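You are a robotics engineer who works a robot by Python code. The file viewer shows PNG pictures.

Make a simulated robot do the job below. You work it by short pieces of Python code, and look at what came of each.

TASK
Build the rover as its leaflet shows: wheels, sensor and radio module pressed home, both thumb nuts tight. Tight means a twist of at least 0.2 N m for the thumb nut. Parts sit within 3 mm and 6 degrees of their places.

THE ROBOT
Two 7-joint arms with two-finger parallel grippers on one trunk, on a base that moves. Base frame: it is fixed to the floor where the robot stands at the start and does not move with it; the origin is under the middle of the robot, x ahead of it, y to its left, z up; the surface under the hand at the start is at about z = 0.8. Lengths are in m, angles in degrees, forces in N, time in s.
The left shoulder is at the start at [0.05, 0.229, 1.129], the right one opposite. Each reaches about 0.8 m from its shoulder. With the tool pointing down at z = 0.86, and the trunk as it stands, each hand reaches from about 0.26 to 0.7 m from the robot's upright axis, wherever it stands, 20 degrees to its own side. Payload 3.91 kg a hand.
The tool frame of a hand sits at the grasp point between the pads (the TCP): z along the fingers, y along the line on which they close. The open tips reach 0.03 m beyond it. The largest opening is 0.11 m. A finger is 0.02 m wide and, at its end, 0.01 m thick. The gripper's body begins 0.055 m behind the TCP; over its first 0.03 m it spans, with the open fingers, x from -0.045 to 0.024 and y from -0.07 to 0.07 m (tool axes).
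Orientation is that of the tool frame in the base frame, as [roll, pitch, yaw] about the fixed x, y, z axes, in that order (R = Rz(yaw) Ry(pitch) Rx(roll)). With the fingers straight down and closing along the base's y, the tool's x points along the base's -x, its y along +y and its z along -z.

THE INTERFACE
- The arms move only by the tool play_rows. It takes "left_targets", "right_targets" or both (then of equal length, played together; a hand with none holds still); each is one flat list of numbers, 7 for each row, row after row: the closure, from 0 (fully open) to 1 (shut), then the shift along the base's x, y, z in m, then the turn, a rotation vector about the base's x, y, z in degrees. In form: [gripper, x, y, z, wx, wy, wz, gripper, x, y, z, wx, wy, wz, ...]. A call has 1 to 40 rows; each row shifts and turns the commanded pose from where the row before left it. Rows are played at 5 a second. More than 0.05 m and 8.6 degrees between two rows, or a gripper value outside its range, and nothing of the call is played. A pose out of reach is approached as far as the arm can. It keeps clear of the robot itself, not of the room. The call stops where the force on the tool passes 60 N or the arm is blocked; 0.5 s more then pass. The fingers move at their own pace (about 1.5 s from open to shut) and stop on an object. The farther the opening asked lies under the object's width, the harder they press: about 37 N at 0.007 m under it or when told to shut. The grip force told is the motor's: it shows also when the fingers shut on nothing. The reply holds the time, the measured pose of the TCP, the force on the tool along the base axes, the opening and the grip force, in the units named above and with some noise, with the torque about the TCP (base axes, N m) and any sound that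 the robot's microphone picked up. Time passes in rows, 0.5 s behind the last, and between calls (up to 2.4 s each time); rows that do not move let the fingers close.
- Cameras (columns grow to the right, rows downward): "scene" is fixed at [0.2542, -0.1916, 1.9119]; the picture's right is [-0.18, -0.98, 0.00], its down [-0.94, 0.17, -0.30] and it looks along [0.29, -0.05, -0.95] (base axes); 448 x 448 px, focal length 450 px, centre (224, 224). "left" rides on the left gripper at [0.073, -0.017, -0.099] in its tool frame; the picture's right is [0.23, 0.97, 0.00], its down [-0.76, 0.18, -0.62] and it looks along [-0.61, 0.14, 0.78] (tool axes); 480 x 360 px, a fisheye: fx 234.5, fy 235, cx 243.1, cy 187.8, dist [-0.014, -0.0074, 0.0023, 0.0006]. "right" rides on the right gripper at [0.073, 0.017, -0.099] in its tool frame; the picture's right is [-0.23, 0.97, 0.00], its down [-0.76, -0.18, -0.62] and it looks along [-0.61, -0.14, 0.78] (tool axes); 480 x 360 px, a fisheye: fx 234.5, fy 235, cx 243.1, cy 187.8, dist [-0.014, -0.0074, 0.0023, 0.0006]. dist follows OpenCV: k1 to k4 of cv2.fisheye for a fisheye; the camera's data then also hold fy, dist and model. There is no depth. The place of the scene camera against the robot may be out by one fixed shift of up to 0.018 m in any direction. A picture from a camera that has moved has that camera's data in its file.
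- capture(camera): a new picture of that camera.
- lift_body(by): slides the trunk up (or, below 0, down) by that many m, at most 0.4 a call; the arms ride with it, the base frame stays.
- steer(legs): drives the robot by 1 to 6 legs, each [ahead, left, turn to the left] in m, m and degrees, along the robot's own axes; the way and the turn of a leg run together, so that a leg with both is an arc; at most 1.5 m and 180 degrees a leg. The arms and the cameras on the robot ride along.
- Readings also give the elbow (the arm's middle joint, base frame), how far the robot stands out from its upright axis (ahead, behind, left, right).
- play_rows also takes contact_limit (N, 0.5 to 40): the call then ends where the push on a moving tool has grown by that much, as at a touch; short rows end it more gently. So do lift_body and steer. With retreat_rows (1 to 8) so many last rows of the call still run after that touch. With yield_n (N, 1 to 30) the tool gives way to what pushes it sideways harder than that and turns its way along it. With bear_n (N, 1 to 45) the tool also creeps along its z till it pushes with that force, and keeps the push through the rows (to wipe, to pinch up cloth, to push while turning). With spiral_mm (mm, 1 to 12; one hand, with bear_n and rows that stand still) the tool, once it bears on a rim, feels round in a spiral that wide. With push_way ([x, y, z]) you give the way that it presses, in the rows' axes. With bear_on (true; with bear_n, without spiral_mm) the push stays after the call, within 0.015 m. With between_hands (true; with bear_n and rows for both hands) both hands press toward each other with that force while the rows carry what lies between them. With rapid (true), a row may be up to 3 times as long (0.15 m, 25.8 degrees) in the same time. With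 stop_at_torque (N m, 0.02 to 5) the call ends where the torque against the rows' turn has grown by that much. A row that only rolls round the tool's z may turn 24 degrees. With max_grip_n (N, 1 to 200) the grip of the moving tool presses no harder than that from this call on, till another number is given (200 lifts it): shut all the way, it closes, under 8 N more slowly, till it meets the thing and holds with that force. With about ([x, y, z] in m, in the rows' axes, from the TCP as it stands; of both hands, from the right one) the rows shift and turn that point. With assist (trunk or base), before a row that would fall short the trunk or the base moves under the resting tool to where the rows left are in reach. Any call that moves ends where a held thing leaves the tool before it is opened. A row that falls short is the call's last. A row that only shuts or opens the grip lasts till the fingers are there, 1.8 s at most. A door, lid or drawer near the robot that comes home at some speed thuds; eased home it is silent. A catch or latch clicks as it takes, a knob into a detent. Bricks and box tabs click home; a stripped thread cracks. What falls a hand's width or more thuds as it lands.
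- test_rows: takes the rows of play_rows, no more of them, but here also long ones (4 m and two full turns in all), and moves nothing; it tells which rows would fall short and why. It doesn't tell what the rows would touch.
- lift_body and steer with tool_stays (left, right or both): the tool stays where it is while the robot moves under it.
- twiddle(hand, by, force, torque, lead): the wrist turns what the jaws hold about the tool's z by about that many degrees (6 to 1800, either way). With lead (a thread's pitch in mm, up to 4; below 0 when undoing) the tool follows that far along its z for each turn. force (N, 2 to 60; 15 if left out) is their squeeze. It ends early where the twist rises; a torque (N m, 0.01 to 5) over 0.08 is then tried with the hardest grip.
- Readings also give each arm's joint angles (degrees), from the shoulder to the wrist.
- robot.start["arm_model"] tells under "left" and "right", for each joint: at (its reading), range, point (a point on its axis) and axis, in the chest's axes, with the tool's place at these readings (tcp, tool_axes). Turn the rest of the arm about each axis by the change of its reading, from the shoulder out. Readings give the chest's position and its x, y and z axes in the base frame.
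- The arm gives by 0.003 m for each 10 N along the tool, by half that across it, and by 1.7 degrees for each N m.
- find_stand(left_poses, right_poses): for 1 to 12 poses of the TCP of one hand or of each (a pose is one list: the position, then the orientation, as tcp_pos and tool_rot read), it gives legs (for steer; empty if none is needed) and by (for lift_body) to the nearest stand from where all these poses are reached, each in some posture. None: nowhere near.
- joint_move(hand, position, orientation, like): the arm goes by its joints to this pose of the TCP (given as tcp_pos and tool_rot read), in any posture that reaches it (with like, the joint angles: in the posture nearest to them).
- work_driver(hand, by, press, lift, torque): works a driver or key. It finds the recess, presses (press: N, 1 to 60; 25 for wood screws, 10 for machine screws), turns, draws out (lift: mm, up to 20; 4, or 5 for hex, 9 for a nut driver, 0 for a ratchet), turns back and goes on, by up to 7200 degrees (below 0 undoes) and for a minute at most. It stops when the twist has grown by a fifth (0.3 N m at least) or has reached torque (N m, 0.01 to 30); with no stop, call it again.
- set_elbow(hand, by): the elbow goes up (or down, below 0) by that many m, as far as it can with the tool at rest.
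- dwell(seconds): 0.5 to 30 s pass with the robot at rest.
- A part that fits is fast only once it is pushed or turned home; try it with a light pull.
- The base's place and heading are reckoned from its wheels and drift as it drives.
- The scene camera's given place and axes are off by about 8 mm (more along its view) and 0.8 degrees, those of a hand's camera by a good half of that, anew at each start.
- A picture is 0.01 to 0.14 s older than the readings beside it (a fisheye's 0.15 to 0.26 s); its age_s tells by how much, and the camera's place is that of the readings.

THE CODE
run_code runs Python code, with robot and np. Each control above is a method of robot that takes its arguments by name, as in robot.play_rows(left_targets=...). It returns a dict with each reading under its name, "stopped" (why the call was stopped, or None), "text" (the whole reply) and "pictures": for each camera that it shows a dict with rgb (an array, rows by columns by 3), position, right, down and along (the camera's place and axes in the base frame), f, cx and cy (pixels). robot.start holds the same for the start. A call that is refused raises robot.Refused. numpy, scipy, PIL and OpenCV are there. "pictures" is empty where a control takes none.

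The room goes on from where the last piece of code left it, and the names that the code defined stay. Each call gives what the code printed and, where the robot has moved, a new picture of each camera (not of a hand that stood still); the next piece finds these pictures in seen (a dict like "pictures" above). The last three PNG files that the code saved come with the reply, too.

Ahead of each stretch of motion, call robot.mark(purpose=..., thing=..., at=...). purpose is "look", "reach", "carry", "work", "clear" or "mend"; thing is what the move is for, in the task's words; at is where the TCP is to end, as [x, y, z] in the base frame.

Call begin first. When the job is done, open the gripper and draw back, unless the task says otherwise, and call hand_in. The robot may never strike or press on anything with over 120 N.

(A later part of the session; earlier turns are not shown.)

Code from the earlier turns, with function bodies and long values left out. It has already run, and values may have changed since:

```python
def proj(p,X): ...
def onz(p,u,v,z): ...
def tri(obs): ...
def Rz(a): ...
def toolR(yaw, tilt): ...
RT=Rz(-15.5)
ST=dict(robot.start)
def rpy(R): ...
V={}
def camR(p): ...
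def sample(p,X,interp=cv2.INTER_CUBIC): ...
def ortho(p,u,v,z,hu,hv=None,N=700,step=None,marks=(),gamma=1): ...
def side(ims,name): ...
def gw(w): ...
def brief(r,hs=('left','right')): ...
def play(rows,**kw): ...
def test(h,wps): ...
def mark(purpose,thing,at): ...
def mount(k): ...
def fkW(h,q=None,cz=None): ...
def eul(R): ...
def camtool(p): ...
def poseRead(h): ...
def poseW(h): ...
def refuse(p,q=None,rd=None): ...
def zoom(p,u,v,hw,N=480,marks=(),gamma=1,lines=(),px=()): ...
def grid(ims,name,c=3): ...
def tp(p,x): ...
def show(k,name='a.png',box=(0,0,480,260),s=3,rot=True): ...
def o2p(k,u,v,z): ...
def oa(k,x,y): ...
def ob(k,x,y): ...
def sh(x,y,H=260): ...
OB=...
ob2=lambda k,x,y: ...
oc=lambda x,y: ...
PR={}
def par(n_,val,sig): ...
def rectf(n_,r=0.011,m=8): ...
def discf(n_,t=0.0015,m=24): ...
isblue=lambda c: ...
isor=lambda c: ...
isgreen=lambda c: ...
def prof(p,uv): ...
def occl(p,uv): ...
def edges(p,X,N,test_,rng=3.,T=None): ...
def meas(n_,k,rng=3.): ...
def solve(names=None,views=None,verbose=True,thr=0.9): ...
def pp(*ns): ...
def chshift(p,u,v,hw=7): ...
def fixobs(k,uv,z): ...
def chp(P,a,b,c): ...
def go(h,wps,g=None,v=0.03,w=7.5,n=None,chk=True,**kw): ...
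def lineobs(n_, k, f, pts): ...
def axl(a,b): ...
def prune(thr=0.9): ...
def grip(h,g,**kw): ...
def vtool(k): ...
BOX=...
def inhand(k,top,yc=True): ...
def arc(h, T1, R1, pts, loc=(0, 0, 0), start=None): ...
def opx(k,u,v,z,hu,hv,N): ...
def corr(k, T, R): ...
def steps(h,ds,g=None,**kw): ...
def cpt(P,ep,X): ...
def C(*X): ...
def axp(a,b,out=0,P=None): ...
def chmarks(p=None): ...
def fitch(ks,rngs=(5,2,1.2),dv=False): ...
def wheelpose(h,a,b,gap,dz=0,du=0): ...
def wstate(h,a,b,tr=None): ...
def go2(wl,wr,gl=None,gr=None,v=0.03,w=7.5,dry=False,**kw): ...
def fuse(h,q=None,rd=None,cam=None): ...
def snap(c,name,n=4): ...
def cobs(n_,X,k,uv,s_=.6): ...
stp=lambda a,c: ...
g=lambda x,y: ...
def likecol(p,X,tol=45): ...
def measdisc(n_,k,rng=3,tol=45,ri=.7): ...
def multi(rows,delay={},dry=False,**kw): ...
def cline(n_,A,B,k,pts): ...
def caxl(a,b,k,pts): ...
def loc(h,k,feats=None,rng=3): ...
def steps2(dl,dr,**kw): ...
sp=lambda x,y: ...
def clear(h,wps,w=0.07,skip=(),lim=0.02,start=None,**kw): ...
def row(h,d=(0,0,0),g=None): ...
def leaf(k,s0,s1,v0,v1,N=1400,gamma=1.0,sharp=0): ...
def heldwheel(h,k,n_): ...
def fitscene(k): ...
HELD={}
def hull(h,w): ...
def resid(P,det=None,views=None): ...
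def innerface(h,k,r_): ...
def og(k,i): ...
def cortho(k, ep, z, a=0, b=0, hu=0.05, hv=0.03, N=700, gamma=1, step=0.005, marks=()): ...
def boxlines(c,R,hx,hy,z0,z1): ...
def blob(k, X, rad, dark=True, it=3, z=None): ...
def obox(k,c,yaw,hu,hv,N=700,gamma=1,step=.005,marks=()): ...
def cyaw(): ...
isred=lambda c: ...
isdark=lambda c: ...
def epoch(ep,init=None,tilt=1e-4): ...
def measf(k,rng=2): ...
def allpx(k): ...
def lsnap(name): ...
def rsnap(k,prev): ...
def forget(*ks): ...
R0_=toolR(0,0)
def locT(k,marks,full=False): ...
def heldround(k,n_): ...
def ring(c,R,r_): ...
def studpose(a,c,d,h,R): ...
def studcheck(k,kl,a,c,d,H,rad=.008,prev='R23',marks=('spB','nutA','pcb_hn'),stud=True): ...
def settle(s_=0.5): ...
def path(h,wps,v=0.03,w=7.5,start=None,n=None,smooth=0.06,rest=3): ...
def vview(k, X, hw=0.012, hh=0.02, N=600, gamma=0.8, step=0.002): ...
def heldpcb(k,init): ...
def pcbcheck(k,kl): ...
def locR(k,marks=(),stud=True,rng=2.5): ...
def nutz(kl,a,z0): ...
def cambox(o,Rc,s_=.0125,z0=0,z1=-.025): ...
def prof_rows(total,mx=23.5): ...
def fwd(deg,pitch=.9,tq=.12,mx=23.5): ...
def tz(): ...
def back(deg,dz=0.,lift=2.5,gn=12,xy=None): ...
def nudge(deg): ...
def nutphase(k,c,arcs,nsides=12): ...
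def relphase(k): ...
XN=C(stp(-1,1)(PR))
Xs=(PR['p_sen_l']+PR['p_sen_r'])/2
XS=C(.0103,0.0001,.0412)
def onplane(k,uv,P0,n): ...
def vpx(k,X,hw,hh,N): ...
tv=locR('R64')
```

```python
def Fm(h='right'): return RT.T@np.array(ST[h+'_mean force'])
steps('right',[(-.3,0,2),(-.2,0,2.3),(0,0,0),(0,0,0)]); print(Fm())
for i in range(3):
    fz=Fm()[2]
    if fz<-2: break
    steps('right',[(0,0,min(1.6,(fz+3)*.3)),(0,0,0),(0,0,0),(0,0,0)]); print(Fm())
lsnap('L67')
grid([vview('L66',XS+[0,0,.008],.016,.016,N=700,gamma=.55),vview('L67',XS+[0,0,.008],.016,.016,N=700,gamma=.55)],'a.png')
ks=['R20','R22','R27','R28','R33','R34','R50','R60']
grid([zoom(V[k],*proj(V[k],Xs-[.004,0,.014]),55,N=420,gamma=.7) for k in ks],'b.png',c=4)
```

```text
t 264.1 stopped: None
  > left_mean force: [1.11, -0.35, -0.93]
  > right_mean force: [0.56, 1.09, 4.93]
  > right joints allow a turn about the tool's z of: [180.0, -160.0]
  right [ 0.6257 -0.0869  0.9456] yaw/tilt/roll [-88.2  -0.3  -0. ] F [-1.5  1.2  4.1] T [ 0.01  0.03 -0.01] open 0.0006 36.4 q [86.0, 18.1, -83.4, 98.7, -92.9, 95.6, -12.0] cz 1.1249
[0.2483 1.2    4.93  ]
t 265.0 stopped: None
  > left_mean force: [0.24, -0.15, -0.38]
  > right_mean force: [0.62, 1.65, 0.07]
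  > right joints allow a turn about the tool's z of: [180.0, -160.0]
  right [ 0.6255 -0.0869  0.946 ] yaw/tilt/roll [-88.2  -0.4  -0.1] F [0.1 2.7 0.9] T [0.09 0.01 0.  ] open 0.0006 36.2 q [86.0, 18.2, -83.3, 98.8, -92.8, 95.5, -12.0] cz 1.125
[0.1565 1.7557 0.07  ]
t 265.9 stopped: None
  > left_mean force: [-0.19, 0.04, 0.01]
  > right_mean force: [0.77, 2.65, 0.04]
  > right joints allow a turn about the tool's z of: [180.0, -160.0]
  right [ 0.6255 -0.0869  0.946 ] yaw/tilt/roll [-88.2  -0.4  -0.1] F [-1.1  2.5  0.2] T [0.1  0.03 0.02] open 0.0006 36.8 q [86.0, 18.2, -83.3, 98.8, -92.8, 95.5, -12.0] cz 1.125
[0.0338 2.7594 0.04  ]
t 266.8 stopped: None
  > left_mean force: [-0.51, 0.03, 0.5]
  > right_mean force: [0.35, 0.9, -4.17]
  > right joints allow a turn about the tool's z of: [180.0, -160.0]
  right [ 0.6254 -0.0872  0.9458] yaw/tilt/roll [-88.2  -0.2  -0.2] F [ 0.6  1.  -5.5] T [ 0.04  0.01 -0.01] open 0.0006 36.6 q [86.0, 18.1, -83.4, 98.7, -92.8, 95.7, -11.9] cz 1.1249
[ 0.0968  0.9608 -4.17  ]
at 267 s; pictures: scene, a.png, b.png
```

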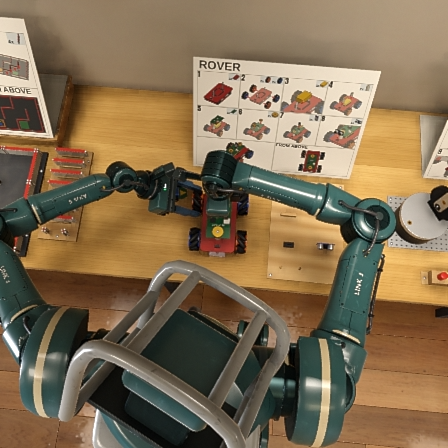

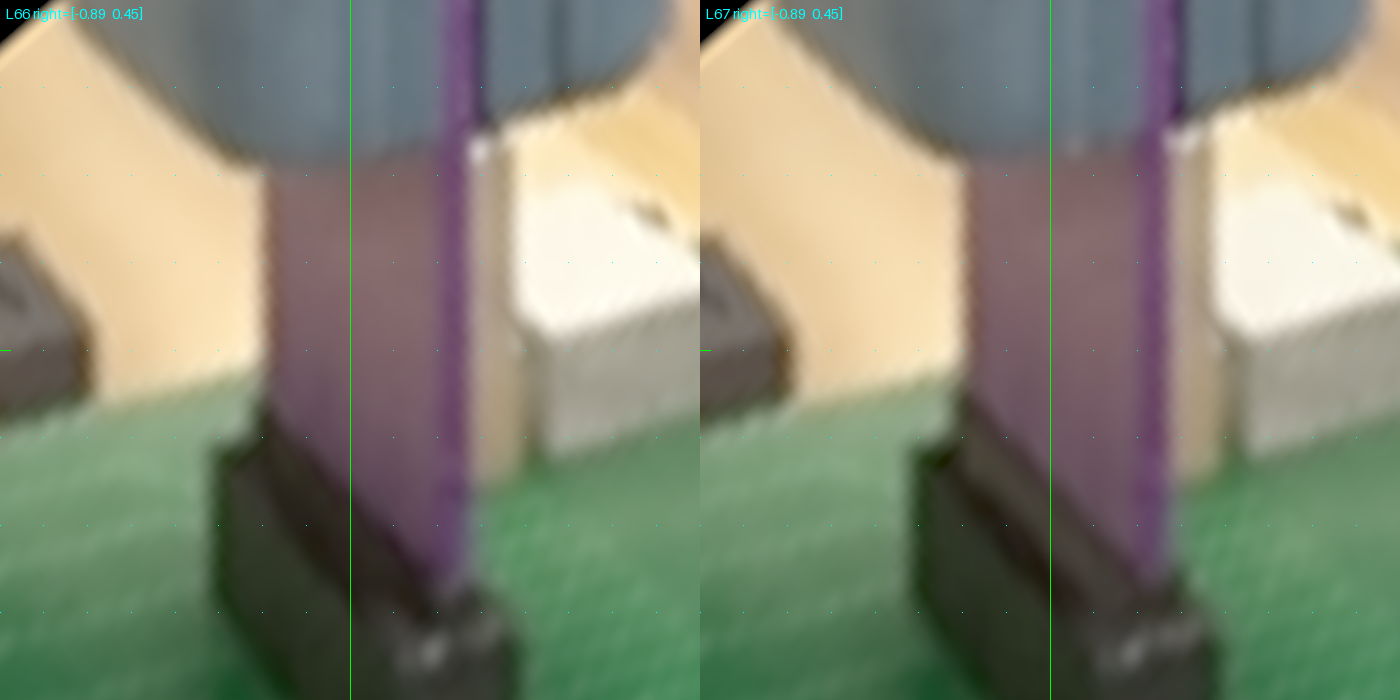

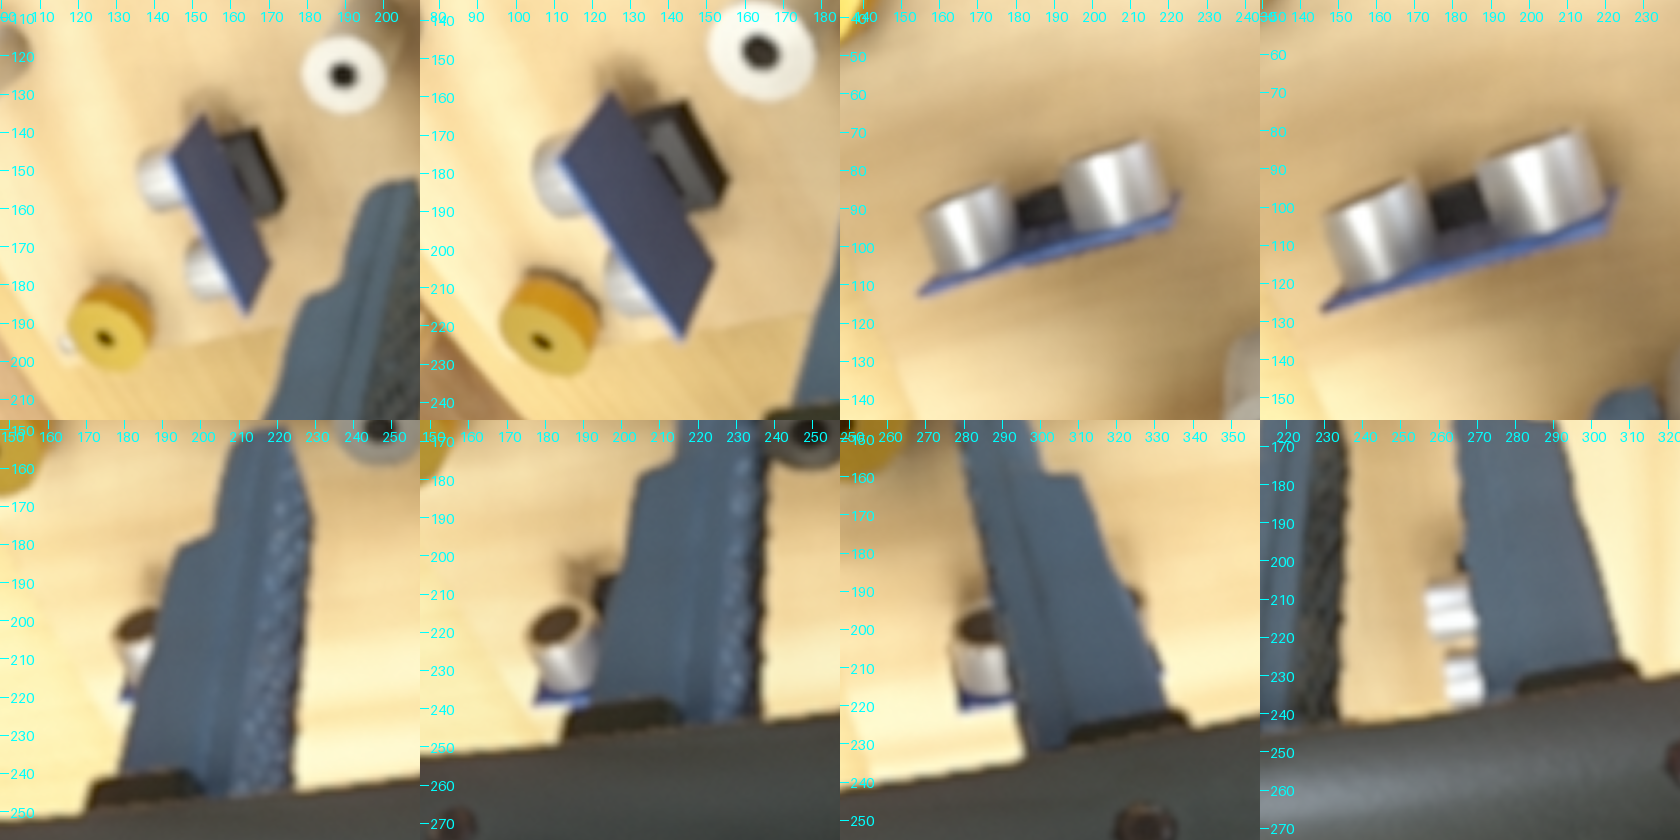

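```python
HELD.pop('right',None)
BOX['radio']=(0.621,0.628,-0.096,-0.077,0.89,0.926)
t,R=poseW('right'); up=t+[0,0,.02]
TS=np.r_[Xs[0]-.0015,Xs[1],0.879]
pts=[(.08,.08,.976),(.45,.55,.962),(.88,.96,.922),(1,1,.897)]
wps=arc('right',TS,R0_,pts,start=(up,R))
clear('right',wps,.058,start=(up,R),lim=.02); clear('right',wps,.02,start=(up,R),lim=.02)
r2=path('right',wps,start=(up,R),w=8.2); print(len(r2))
tx=robot.test_rows(right_targets=np.r_[[row('right',(0,0,20))],r2].ravel().tolist())['text']; print(tx)
if 'every row' in tx:
    mark('clear','radio module',up)
    play({'right':[row('right',g=gw(.018)),row('right',(0,0,6),g=gw(.018)),row('right',(0,0,13),g=gw(.018))]})
    mark('reach','sensor',np.r_[TS[:2],.853])
    rows=path('right',arc('right',TS,R0_,pts),w=8.2); rows[:3,0]=gw(.018); rows[3:,0]=gw(.058)
    play({'right':rows})
    rsnap('R68','R33'); lsnap('L68')
    grid([zoom(V['R68'],260,130,150,N=700,marks=[PR['p_'+n] for n in ('tr_nl','tr_nr','sen_l','sen_r')],gamma=.7),zoom(V['R68'],247,140,50,N=700,marks=[PR['p_'+n] for n in ('sen_l','sen_r')],gamma=.7)],'a.png')
    vview('L68',XS+[0,0,.012],.022,.022,N=600,gamma=.6).save('b.png')
```

```text
clearance right {('finger', 'sensor'): (0.0017, 1.0)}
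clearance right {('finger', 'radio'): (0.0122, 0.02), ('finger', 'sensor'): (-0.001, 0.95)}
18
every row is in reach
t 268.4 stopped: None
  > right joints allow a turn about the tool's z of: [180.0, -160.0]
  right [ 0.6259 -0.0874  0.9663] yaw/tilt/roll [-88.2  -0.3  -0.1] F [-0.1 -0.4 -0.1] T [ 0.01 -0.02 -0.02] open 0.0183 0.0 q [87.9, 17.9, -81.9, 98.4, -90.8, 97.4, -11.9] cz 1.125
t 272.1 stopped: None
  > left_mean force: [-0.67, 0.25, -0.06]
  > right_mean force: [-0.08, -0.19, 0.27]
  > right joints allow a turn about the tool's z of: [300.0, -40.0]
  right [ 0.5817 -0.3583  0.8791] yaw/tilt/roll [ 0.2  0.4 -0.2] F [-0.2 -0.8 -0.2] T [0.01 0.   0.01] open 0.0586 0.2 q [74.2, 68.4, -82.9, 120.7, -99.3, 86.3, -128.3] cz 1.125
at 272 s; pictures: scene, right, a.png, b.png
```

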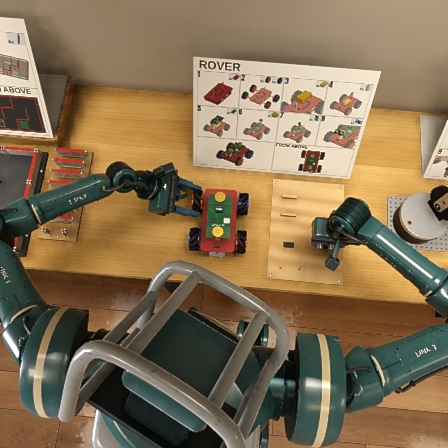

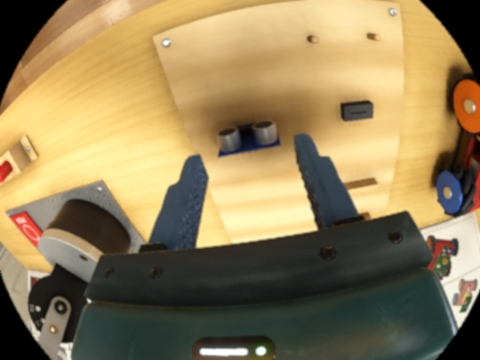

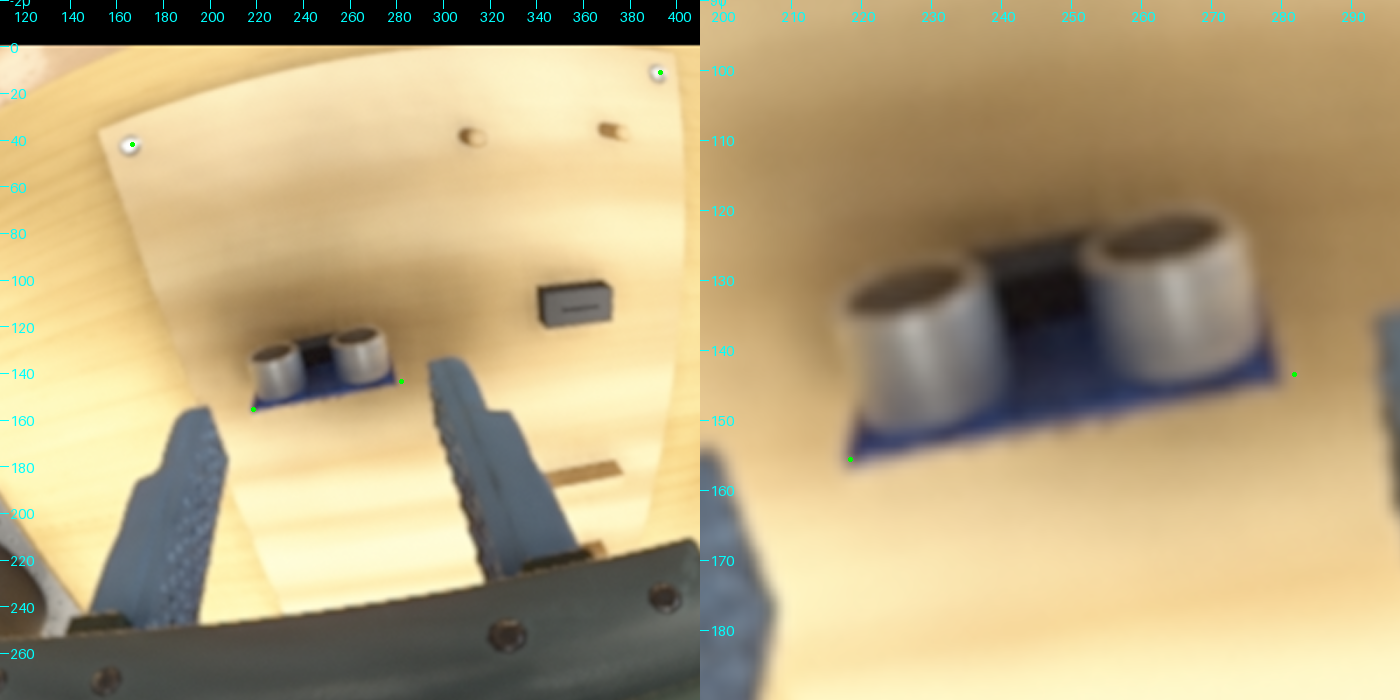

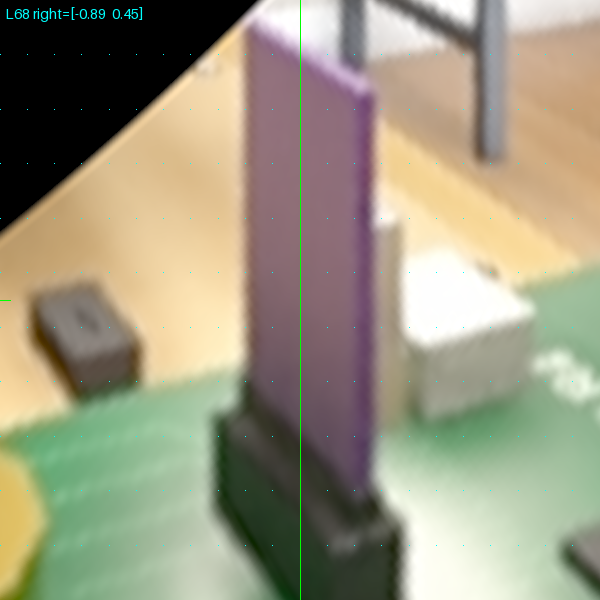

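```python
OB['sen_r']['R68']=(217.5,156.0); OB['sen_l']['R68']=(279.6,144.2)
for n_ in ('tr_nl','tr_nr'): OB[n_]['R68']=blob('R68',PR['p_'+n_],.006,False); print(OB[n_]['R68'])
solve(['dv_R68'],['R68']); print(vtool('R68')[0],eul(vtool('R68')[1]))
print({n:OB[n].keys() for n in ('sen_l','sen_r')})
for n in ('sen_l','sen_r'): print(tri([(V[k],*uv) for k,uv in OB[n].items()]), onz(V['R68'],*OB[n]['R68'],.8392))
a_,b_=[onz(V['R68'],*OB[n]['R68'],.8392) for n in ('sen_l','sen_r')]; Xs=(a_+b_)/2; print(Xs,np.degrees(np.arctan2(-(a_-b_)[0],(a_-b_)[1])))
T,Rg=corr('R68',np.r_[Xs[0]-.0015,Xs[1],0.8535],R0_); print(T-poseW('right')[0])
rows=path('right',[(T,Rg)],n=5,rest=3); rows[:,0]=gw(.058); rows[4:,0]=gw(.052)
play({'right':rows})
rsnap('R69','R68')
for n_ in ('tr_nl','tr_nr'): OB[n_]['R69']=blob('R69',PR['p_'+n_],.006,False)
solve(['dv_R69'],['R69']); tv=vtool('R69'); print(tv[0]-Xs,eul(tv[1]))
grid([zoom(V['R69'],247,160,55,N=800,marks=[a_,b_],lines=[[tv[0]+tv[1]@[-.0015,y,.0143] for y in (-.0222,0,.0222)]],gamma=.7)],'a.png')
```

```text
(np.float64(391.7713018986868), np.float64(11.105593707759823))
(np.float64(165.71567716760325), np.float64(42.16449972024219))
rms 0.84 n 8
{}
[ 0.5822 -0.3573  0.8791] [ 0.22  0.39 -0.14]
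{'sen_l': dict_keys(['R20', 'R1', 'L1', 'R3', 'R68']), 'sen_r': dict_keys(['R20', 'L1', 'R1', 'R3', 'R68'])}
(array([ 0.5831, -0.3357,  0.8389]), [array([ 0.3, -0. ]), array([0.1, 0.1]), array([-0.2, -0. ]), array([ 0.1, -0.1]), array([ 0.5, -0.3])]) [ 0.5831 -0.3361  0.8392]
(array([ 0.5831, -0.3797,  0.8392]), [array([-0.1, -0.2]), array([-0.1, -0. ]), array([0.1, 0.1]), array([ 0. , -0.1]), array([-0.2,  0. ])]) [ 0.5831 -0.3796  0.8392]
[ 0.5831 -0.3578  0.8392] -0.0008518553234391532
[-0.0006 -0.0006 -0.0256]
t 274.1 stopped: None
  > left_mean force: [-0.16, 0.33, -0.19]
  > right_mean force: [0.24, -0.07, 0.04]
  > right joints allow a turn about the tool's z of: [300.0, -40.0]
  right [ 0.5808 -0.3591  0.8536] yaw/tilt/roll [-0.3 -0.3  0.3] F [ 0.2 -0.3 -0.2] T [ 0.06  0.03 -0.04] open 0.0523 0.0 q [71.2, 67.9, -84.3, 119.2, -101.6, 83.2, -128.5] cz 1.125
rms 0.35 n 4
{}
[-0.0017 -0.0003  0.0146] [-0.25 -0.23  0.31]
at 274 s; pictures: scene, right, a.png
```

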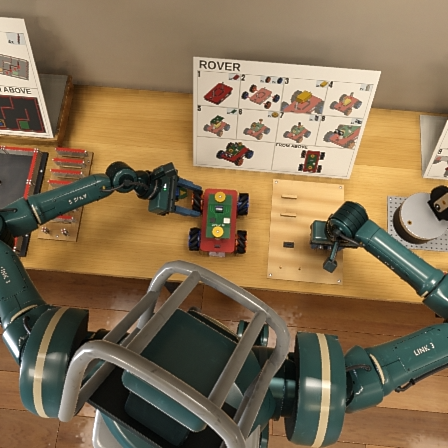

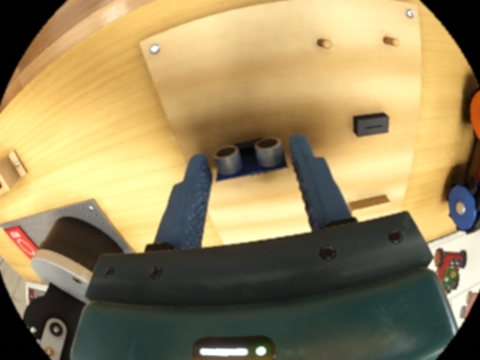

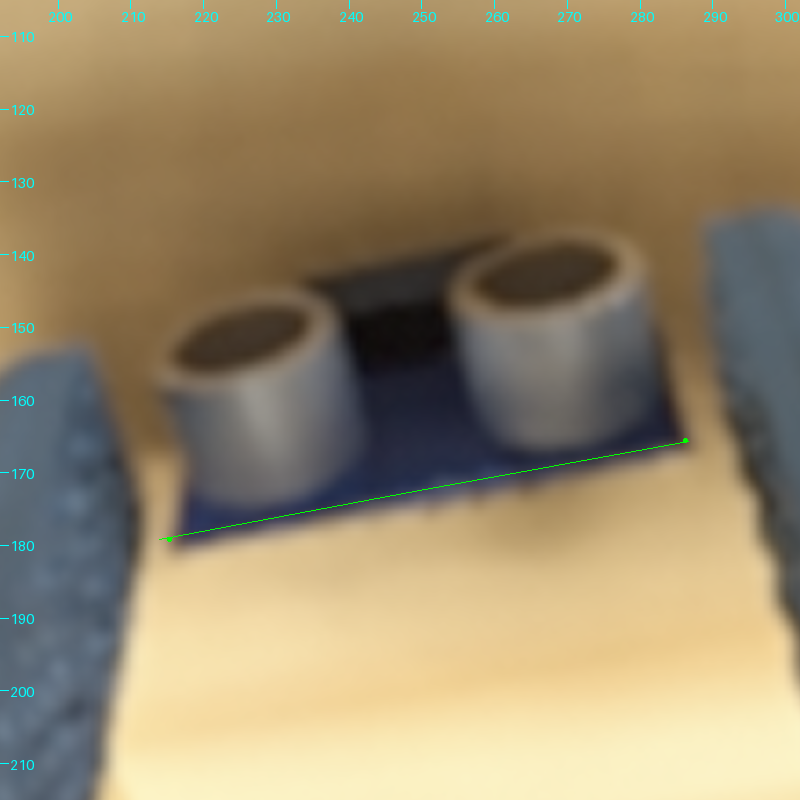

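```python
play({'right':[row('right',(0,.6,0),g=1),row('right',g=1),row('right',g=1)]},max_grip_n=30)
rsnap('R70','R69')
for n_ in ('tr_nl','tr_nr'): OB[n_]['R70']=blob('R70',PR['p_'+n_],.006,False)
solve(['dv_R70'],['R70']); tv=vtool('R70'); print(tv[0]-Xs,eul(tv[1]))
grid([zoom(V['R70'],247,160,55,N=800,marks=[a_,b_],gamma=.7)],'a.png')
grid([cortho(k,'e',.0083,a=-.0703,b=0,hu=.014,hv=.016,N=500,step=.002,gamma=.6) for k in ('R23','R35','R39','R54','R55','R56')],'b.png')
```

```text
t 275.3 stopped: None
  > left_mean force: [-0.52, 1.03, 0.15]
  > right_mean force: [0.08, 0.21, -0.18]
  > right joints allow a turn about the tool's z of: [300.0, -40.0]
  right [ 0.5809 -0.3576  0.8536] yaw/tilt/roll [-0.3 -0.3  0.2] F [-0.7  0.1 -0.1] T [ 0.   -0.01  0.  ] open 0.0429 27.9 q [71.2, 67.7, -84.3, 119.3, -101.6, 83.2, -128.3] cz 1.125
rms 0.22 n 4
{}
[-0.0016  0.0005  0.0146] [-0.22 -0.25  0.27]
at 275 s; pictures: scene, right, a.png, b.png
```

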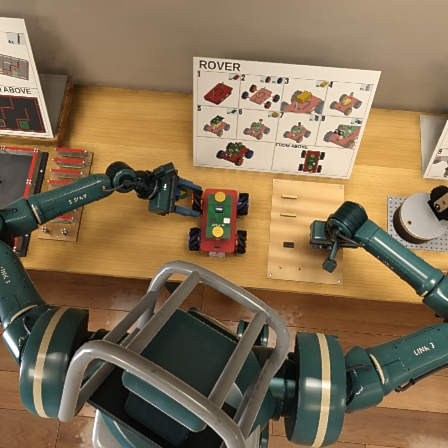

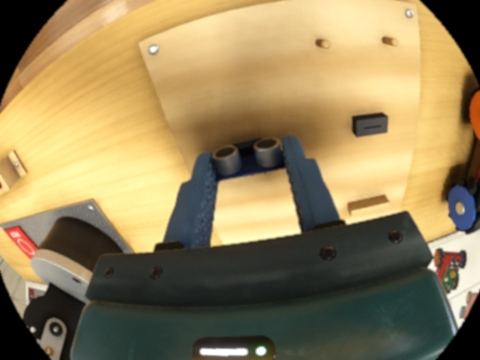

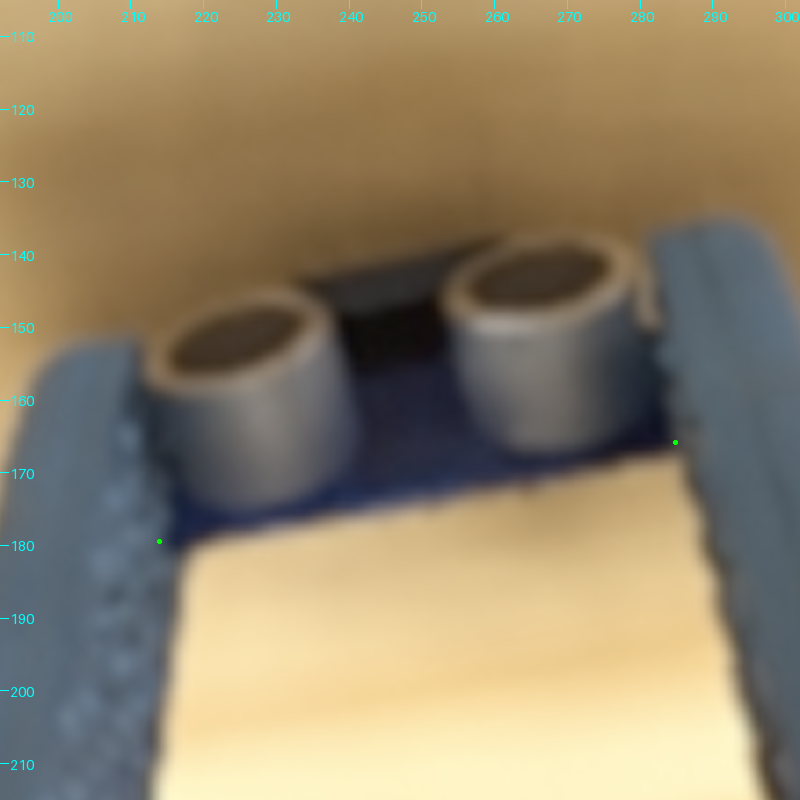

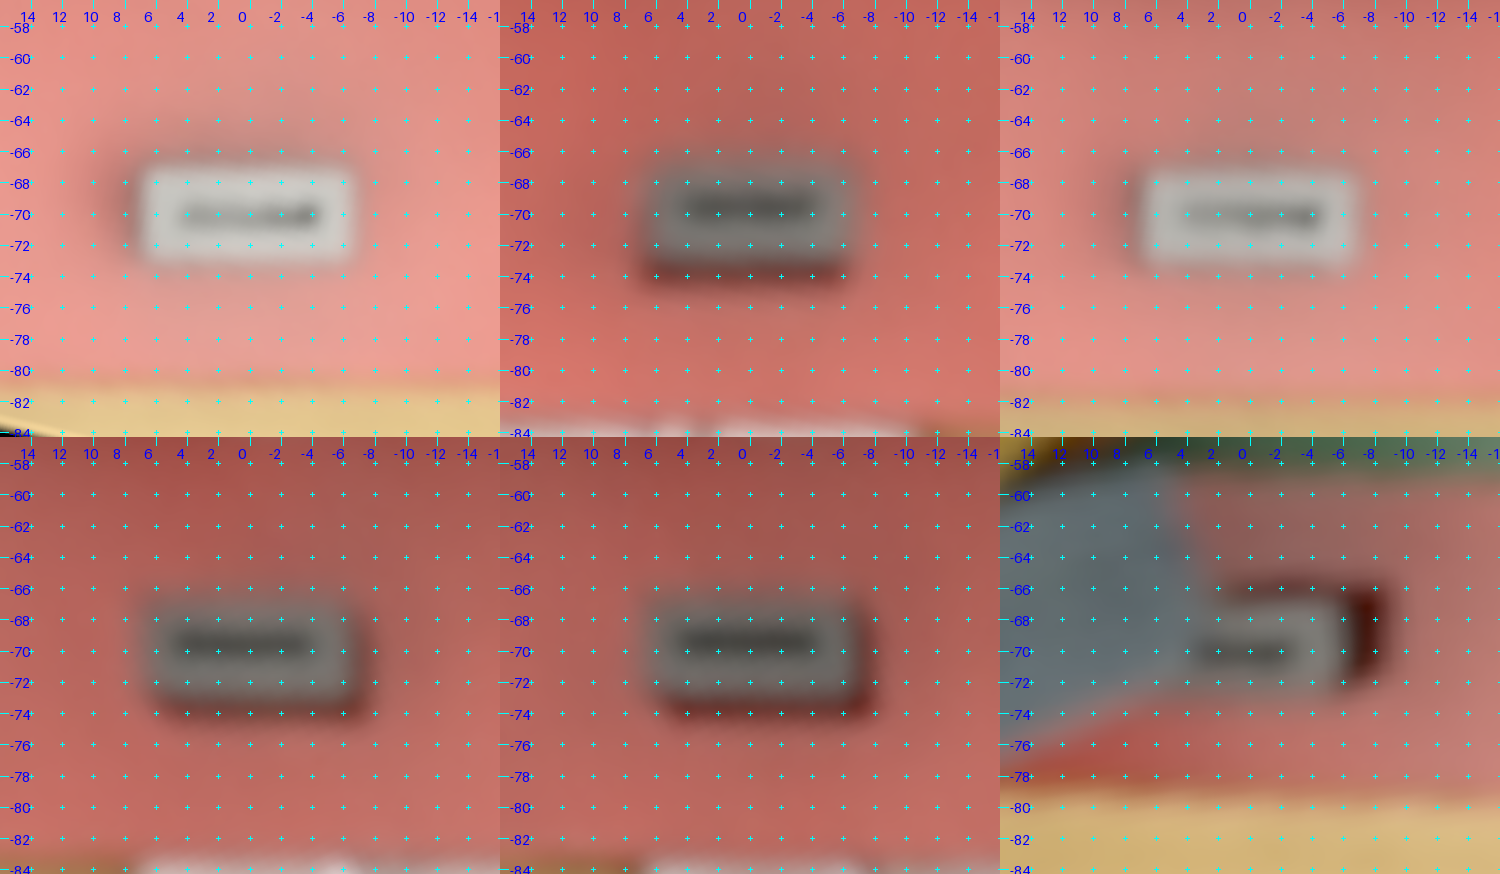

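```python
t,R=tv
cS=R.T@(np.r_[Xs[0]+.0002,Xs[1]+.0006,.8088]-t); RS=R.T@np.eye(3); print(cS)
XK=C(-.0699,.0001,.0086); print(XK,cyaw())
Rk=Rz(2.2)@RS.T; TK=XK+[0,0,.0045]-Rk@cS; print(TK,eul(Rk))
HELD['right']=np.array([[x,y,z] for x in (-.003,.011) for y in (-.022,-.011,0,.011,.022) for z in (.015,.025,.036)]+[[-.002,y,.045] for y in (-.004,.004)])
BOX.pop('sensor',None); BOX['holders']=(0.57,0.592,-0.372,-0.255,0.8,0.816)
t,R=poseW('right'); up=t+[0,0,.016]
def senpath(t):
    return [(t+[-.002,.004,.022],R0_),(np.array([.562,-.30,.93]),toolR(.6,0)),(np.array([.54,-.18,.946]),toolR(1.6,0)),(np.array([.537,-.098,.936]),Rk),(TK+[-.003,0,.009],Rk),(TK,Rk)]
wps=senpath(up); clear('right',wps,.043,start=(up,R),lim=.02)
r2=path('right',wps,start=(up,R)); print(len(r2))
print(robot.test_rows(right_targets=np.r_[[row('right',(0,0,16))],r2].ravel().tolist())['text'])
```

```text
[-0.002  -0.0001  0.045 ]
[ 0.5458 -0.0894  0.862 ] 2.28969066203983
[ 0.544  -0.0895  0.9115] [ 1.98 -0.25  0.27]
clearance right {('held', 'holders'): (0.0109, 0.02), ('finger', 'nutB'): (0.0089, 1.0), ('held', 'nutB'): (0.0107, 0.93), ('held', 'pcb'): (0.0104, 1.0), ('finger', 'pcb'): (0.0034, 0.93), ('held', 'chassis'): (0.0045, 1.0), ('finger', 'spN'): (0.0159, 0.93), ('held', 'spN'): (0.0161, 0.93), ('finger', 'wnl'): (0.0164, 1.0), ('finger', 'wnr'): (0.0157, 0.93), ('finger', 'chassis'): (0.0193, 0.93)}
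16
every row is in reach
at 275 s; pictures: scene
```

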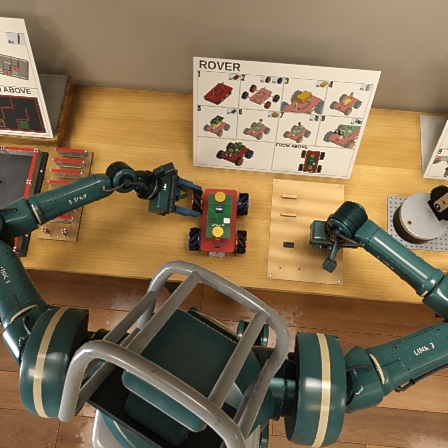

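```python
mark('carry','sensor',TK-[0,0,.011])
r=steps('right',[(0,0,2),(0,0,4),(0,0,5),(0,0,5)],contact_limit=12)
if not r['stopped']:
    go('right',senpath(poseW('right')[0]))
    rsnap('R71','R54'); lsnap('L71'); tv=locR('R71'); pb=tv[0]+tv[1]@cS; print('pins - slot',(pb-XK)*1000,eul(tv[1]))
    grid([zoom(V['R71'],247,150,55,N=700,marks=[XK,pb],gamma=.5),vview('L71',XK+[0,0,.016],.03,.03,N=700,gamma=.6)],'a.png')
    zoom(V['R71'],247,150,100,N=700,marks=chmarks(V['R71']),px=allpx('R71'),gamma=.7).save('b.png')
```

```text
t 276.5 stopped: None
  > right joints allow a turn about the tool's z of: [300.0, -40.0]
  right [ 0.5809 -0.3582  0.8694] yaw/tilt/roll [-0.4 -0.3  0.2] F [-0.7  0.9 -0.2] T [ 0.04  0.   -0.01] open 0.0429 28.4 q [72.7, 68.2, -83.0, 120.0, -99.7, 85.4, -128.2] cz 1.125
t 279.8 stopped: None
  > left_mean force: [0.01, 0.09, 0.01]
  > right_mean force: [0.12, 0.09, -0.07]
  > right joints allow a turn about the tool's z of: [260.0, -80.0]
  right [ 0.5445 -0.0898  0.9109] yaw/tilt/roll [ 2.1 -0.2  0.2] F [ 0.2  0.1 -0.6] T [-0.03  0.02  0.03] open 0.0429 28.3 q [81.6, 20.4, -86.4, 115.6, -96.6, 93.8, -87.8] cz 1.1245
rms 0.78 n 29
{}
rms 0.77 n 30
{}
dv_R71 [-0.5 -0.3  0.4  0.2 -0.1 -0.1] +- [0.4 0.4 0.7 1.2 1.2 1.2]
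pins - slot [ 0.4514 -0.7317  3.2688] [ 2.15 -0.23  0.21]
at 280 s; pictures: scene, right, a.png, b.png
```

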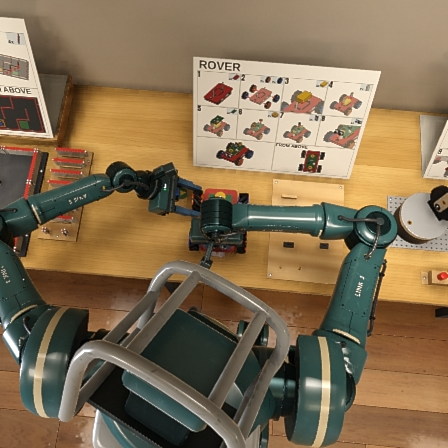

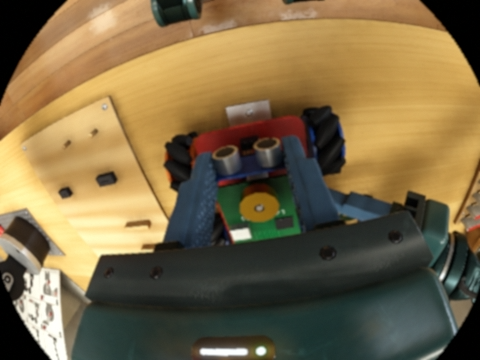

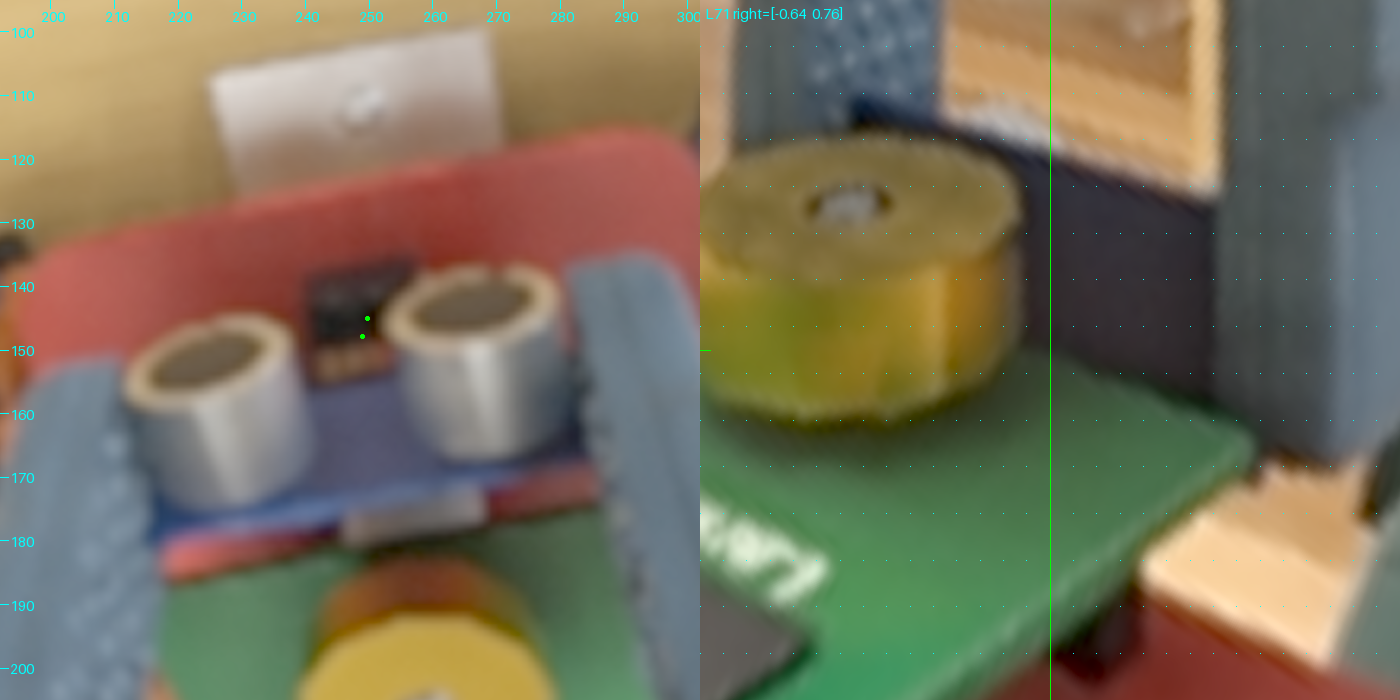

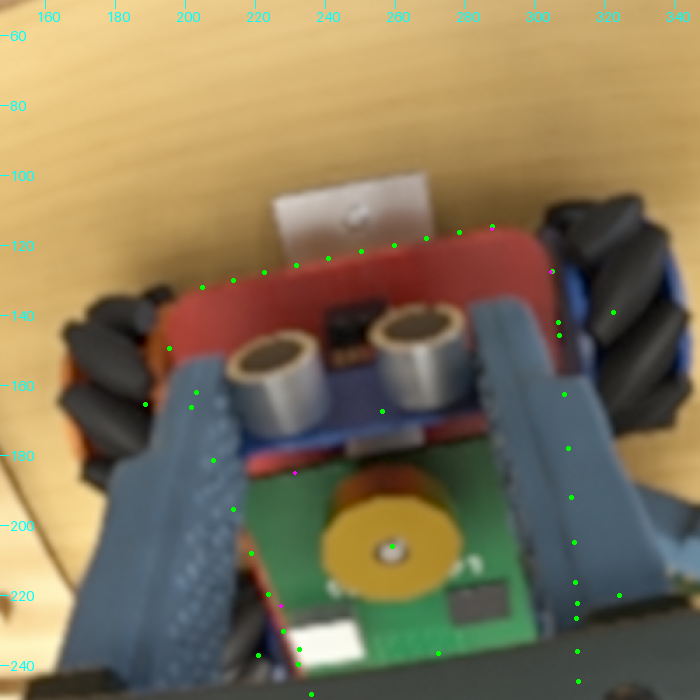

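```python
def senlines(tv):
    t,R=tv; Rb=R@RS; b=t+R@cS
    L=[[b+Rb@[x,y,z] for y,z in ((-.0225,.0304),(.0225,.0304),(.0225,.0104),(-.0225,.0104),(-.0225,.0304))] for x in (.0008,)]
    L=[np.vstack([np.linspace(p,q,8) for p,q in zip(l,l[1:])]) for l in L]
    return L+[[b+Rb@[0,y,z] for z in (0,.004,.0104)] for y in (-.00381,.00381)]
sl=boxlines(XK,Rz(2.2),.0031,.0068,-.0086,0)
p=V['R71']; q=dict(p); q['rgb']=np.clip(p['rgb']*2.2,0,255)
grid([zoom(q,248,147,16,N=650,gamma=.7),zoom(q,248,147,16,N=650,gamma=.7,lines=senlines(tv)+sl)],'a.png')
p=V['L71']; q=dict(p); q['rgb']=np.clip(p['rgb']*1.8,0,255); c=proj(p,XK+[0,0,.018])
grid([zoom(q,*c,38,N=700,gamma=.7),zoom(q,*c,38,N=700,gamma=.7,lines=senlines(tv)+sl,marks=[XN])],'b.png')
```

```text
at 280 s; pictures: a.png, b.png
```

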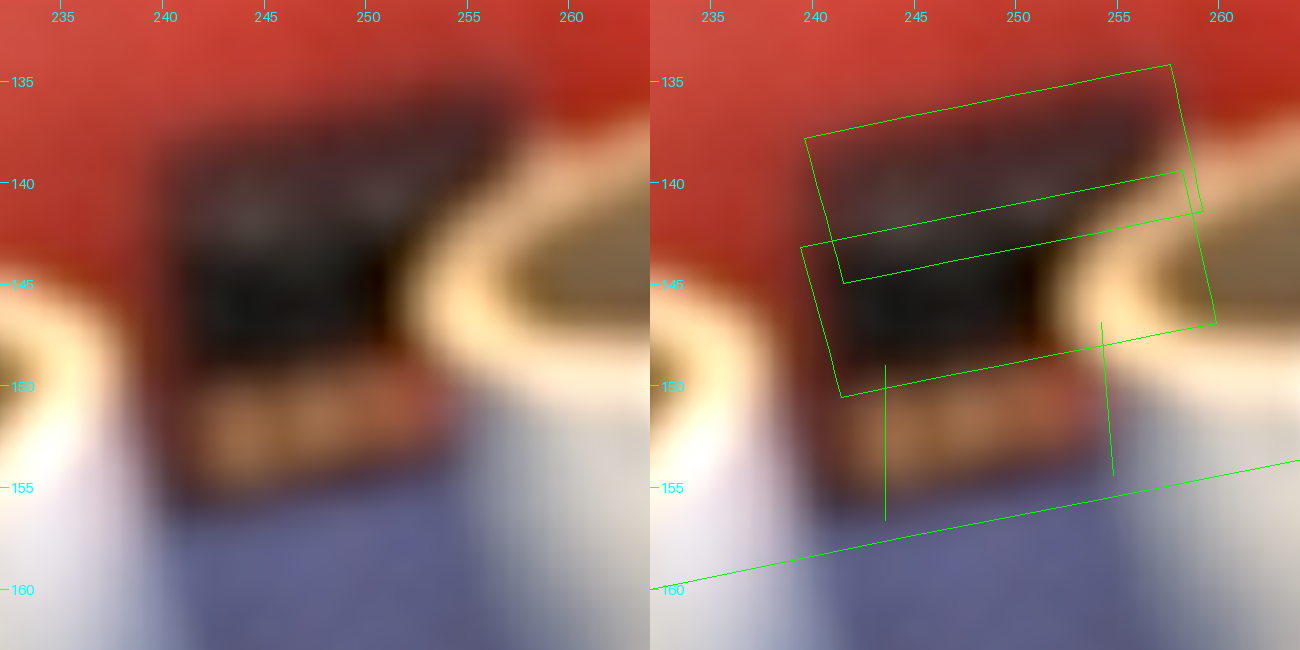

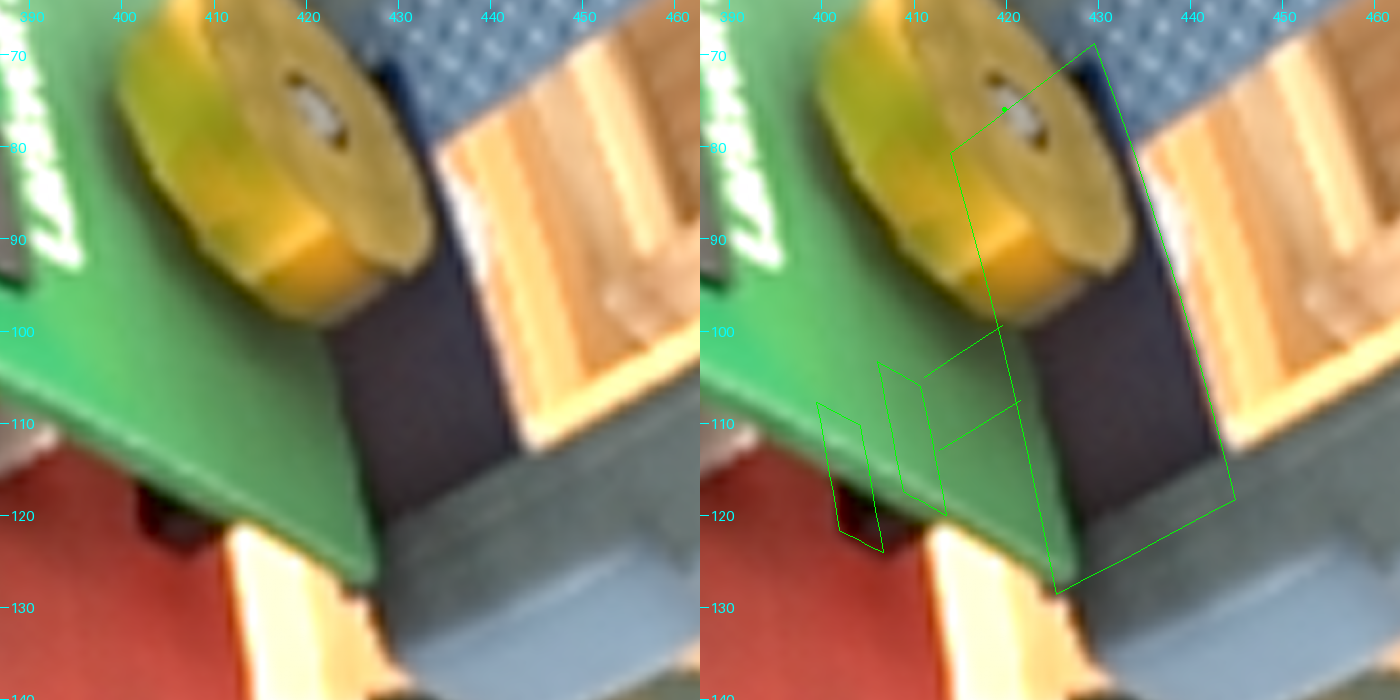

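```python
mark('work','sensor',TK-[0,0,.011])
steps('right',[(-.3,.6,-.8)]+[(0,0,-1.2)]*8,contact_limit=6)
rsnap('R72','R71'); lsnap('L72'); tv=locR('R72'); pb=tv[0]+tv[1]@cS; print('pins - slot',(pb-XK)*1000,eul(tv[1]))
p=V['R72']; q=dict(p); q['rgb']=np.clip(p['rgb']*2.2,0,255)
p=V['L72']; q2=dict(p); q2['rgb']=np.clip(p['rgb']*1.8,0,255)
grid([zoom(q,248,152,40,N=700,gamma=.7,lines=senlines(tv)),zoom(q2,*c,38,N=700,gamma=.7,lines=senlines(tv)+sl)],'a.png')
```

```text
t 281.9 stopped: stopped in row 8 (right hand): the force on the tool changed by as much as was asked; the commanded pose now lies on the row's line, as far along as the tool got
  > right joints allow a turn about the tool's z of: [260.0, -80.0]
  > stopped in row 8 (right hand): the force on the tool changed by as much as was asked; the commanded pose now lies on the row's line, as far along as the tool got
  right [ 0.5448 -0.0883  0.9072] yaw/tilt/roll [ 2.1 -0.2  0.2] F [ 0.  -0.5  0.7] T [ 0.01 -0.06 -0.02] open 0.0429 28.0 q [81.3, 20.2, -86.7, 115.4, -97.1, 93.5, -87.8] cz 1.1245
rms 0.78 n 29
{}
rms 0.78 n 29
{}
dv_R72 [-0.3 -0.1  0.3  0.1 -0.  -0.1] +- [0.8 0.4 0.8 1.2 1.2 1.2]
pins - slot [0.8745 0.9852 0.058 ] [ 2.16 -0.2   0.24]
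at 282 s; pictures: scene, right, a.png
```

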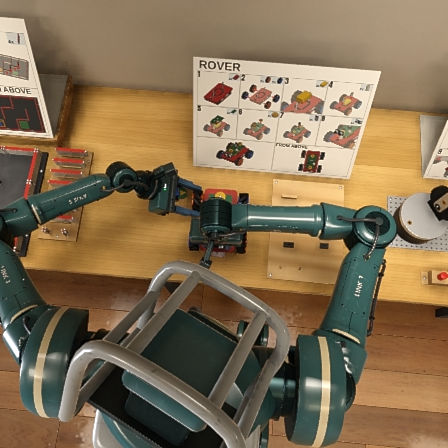

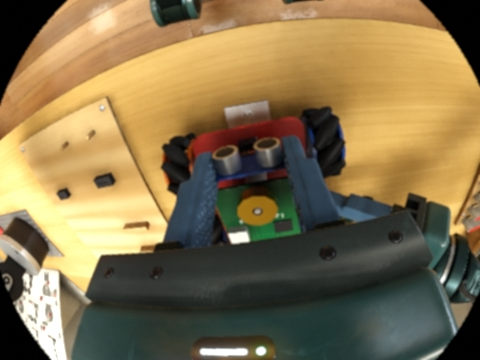

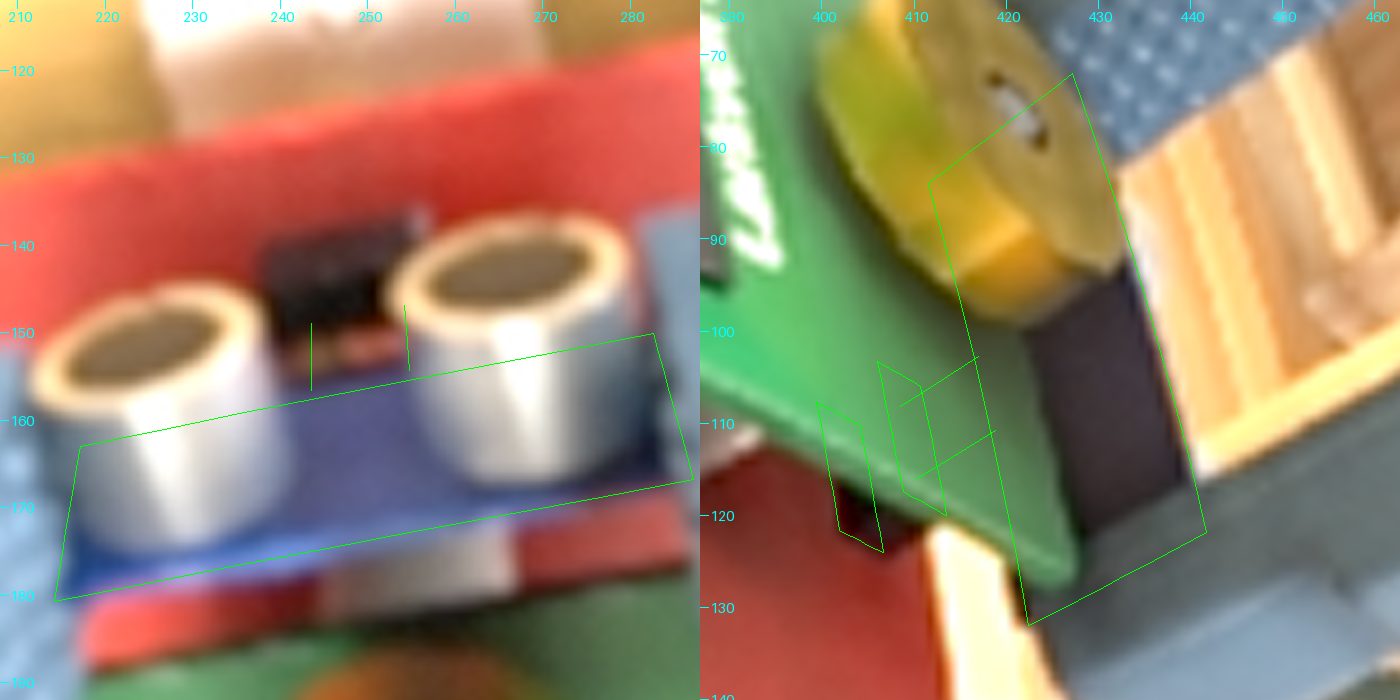

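```python
grid([vview(k,XK+[0,0,.022],.024,.024,N=600,gamma=.5) for k in ('L71','L72')],'a.png')
for k in ('R71','R72'):
    print(k,'stud',(onz(V[k],*blob(k,XN,.003,False),XN[2])-XN)*1000,'screw',(onz(V[k],*blob(k,PR['p_stscrew'],.005,False),PR['p_stscrew'][2])-PR['p_stscrew'])*1000)
grid([obox(k,XK,2.2,.02,.016,N=600,step=.002,gamma=.45) for k in ('R35','R71','R72')],'b.png')
```

```text
R71 stud [ 1.3822 -0.134   0.    ] screw [-5.4261 -0.337   0.    ]
R72 stud [1.5605 0.136  0.    ] screw [-5.0799 -1.936   0.    ]
at 282 s; pictures: a.png, b.png
```

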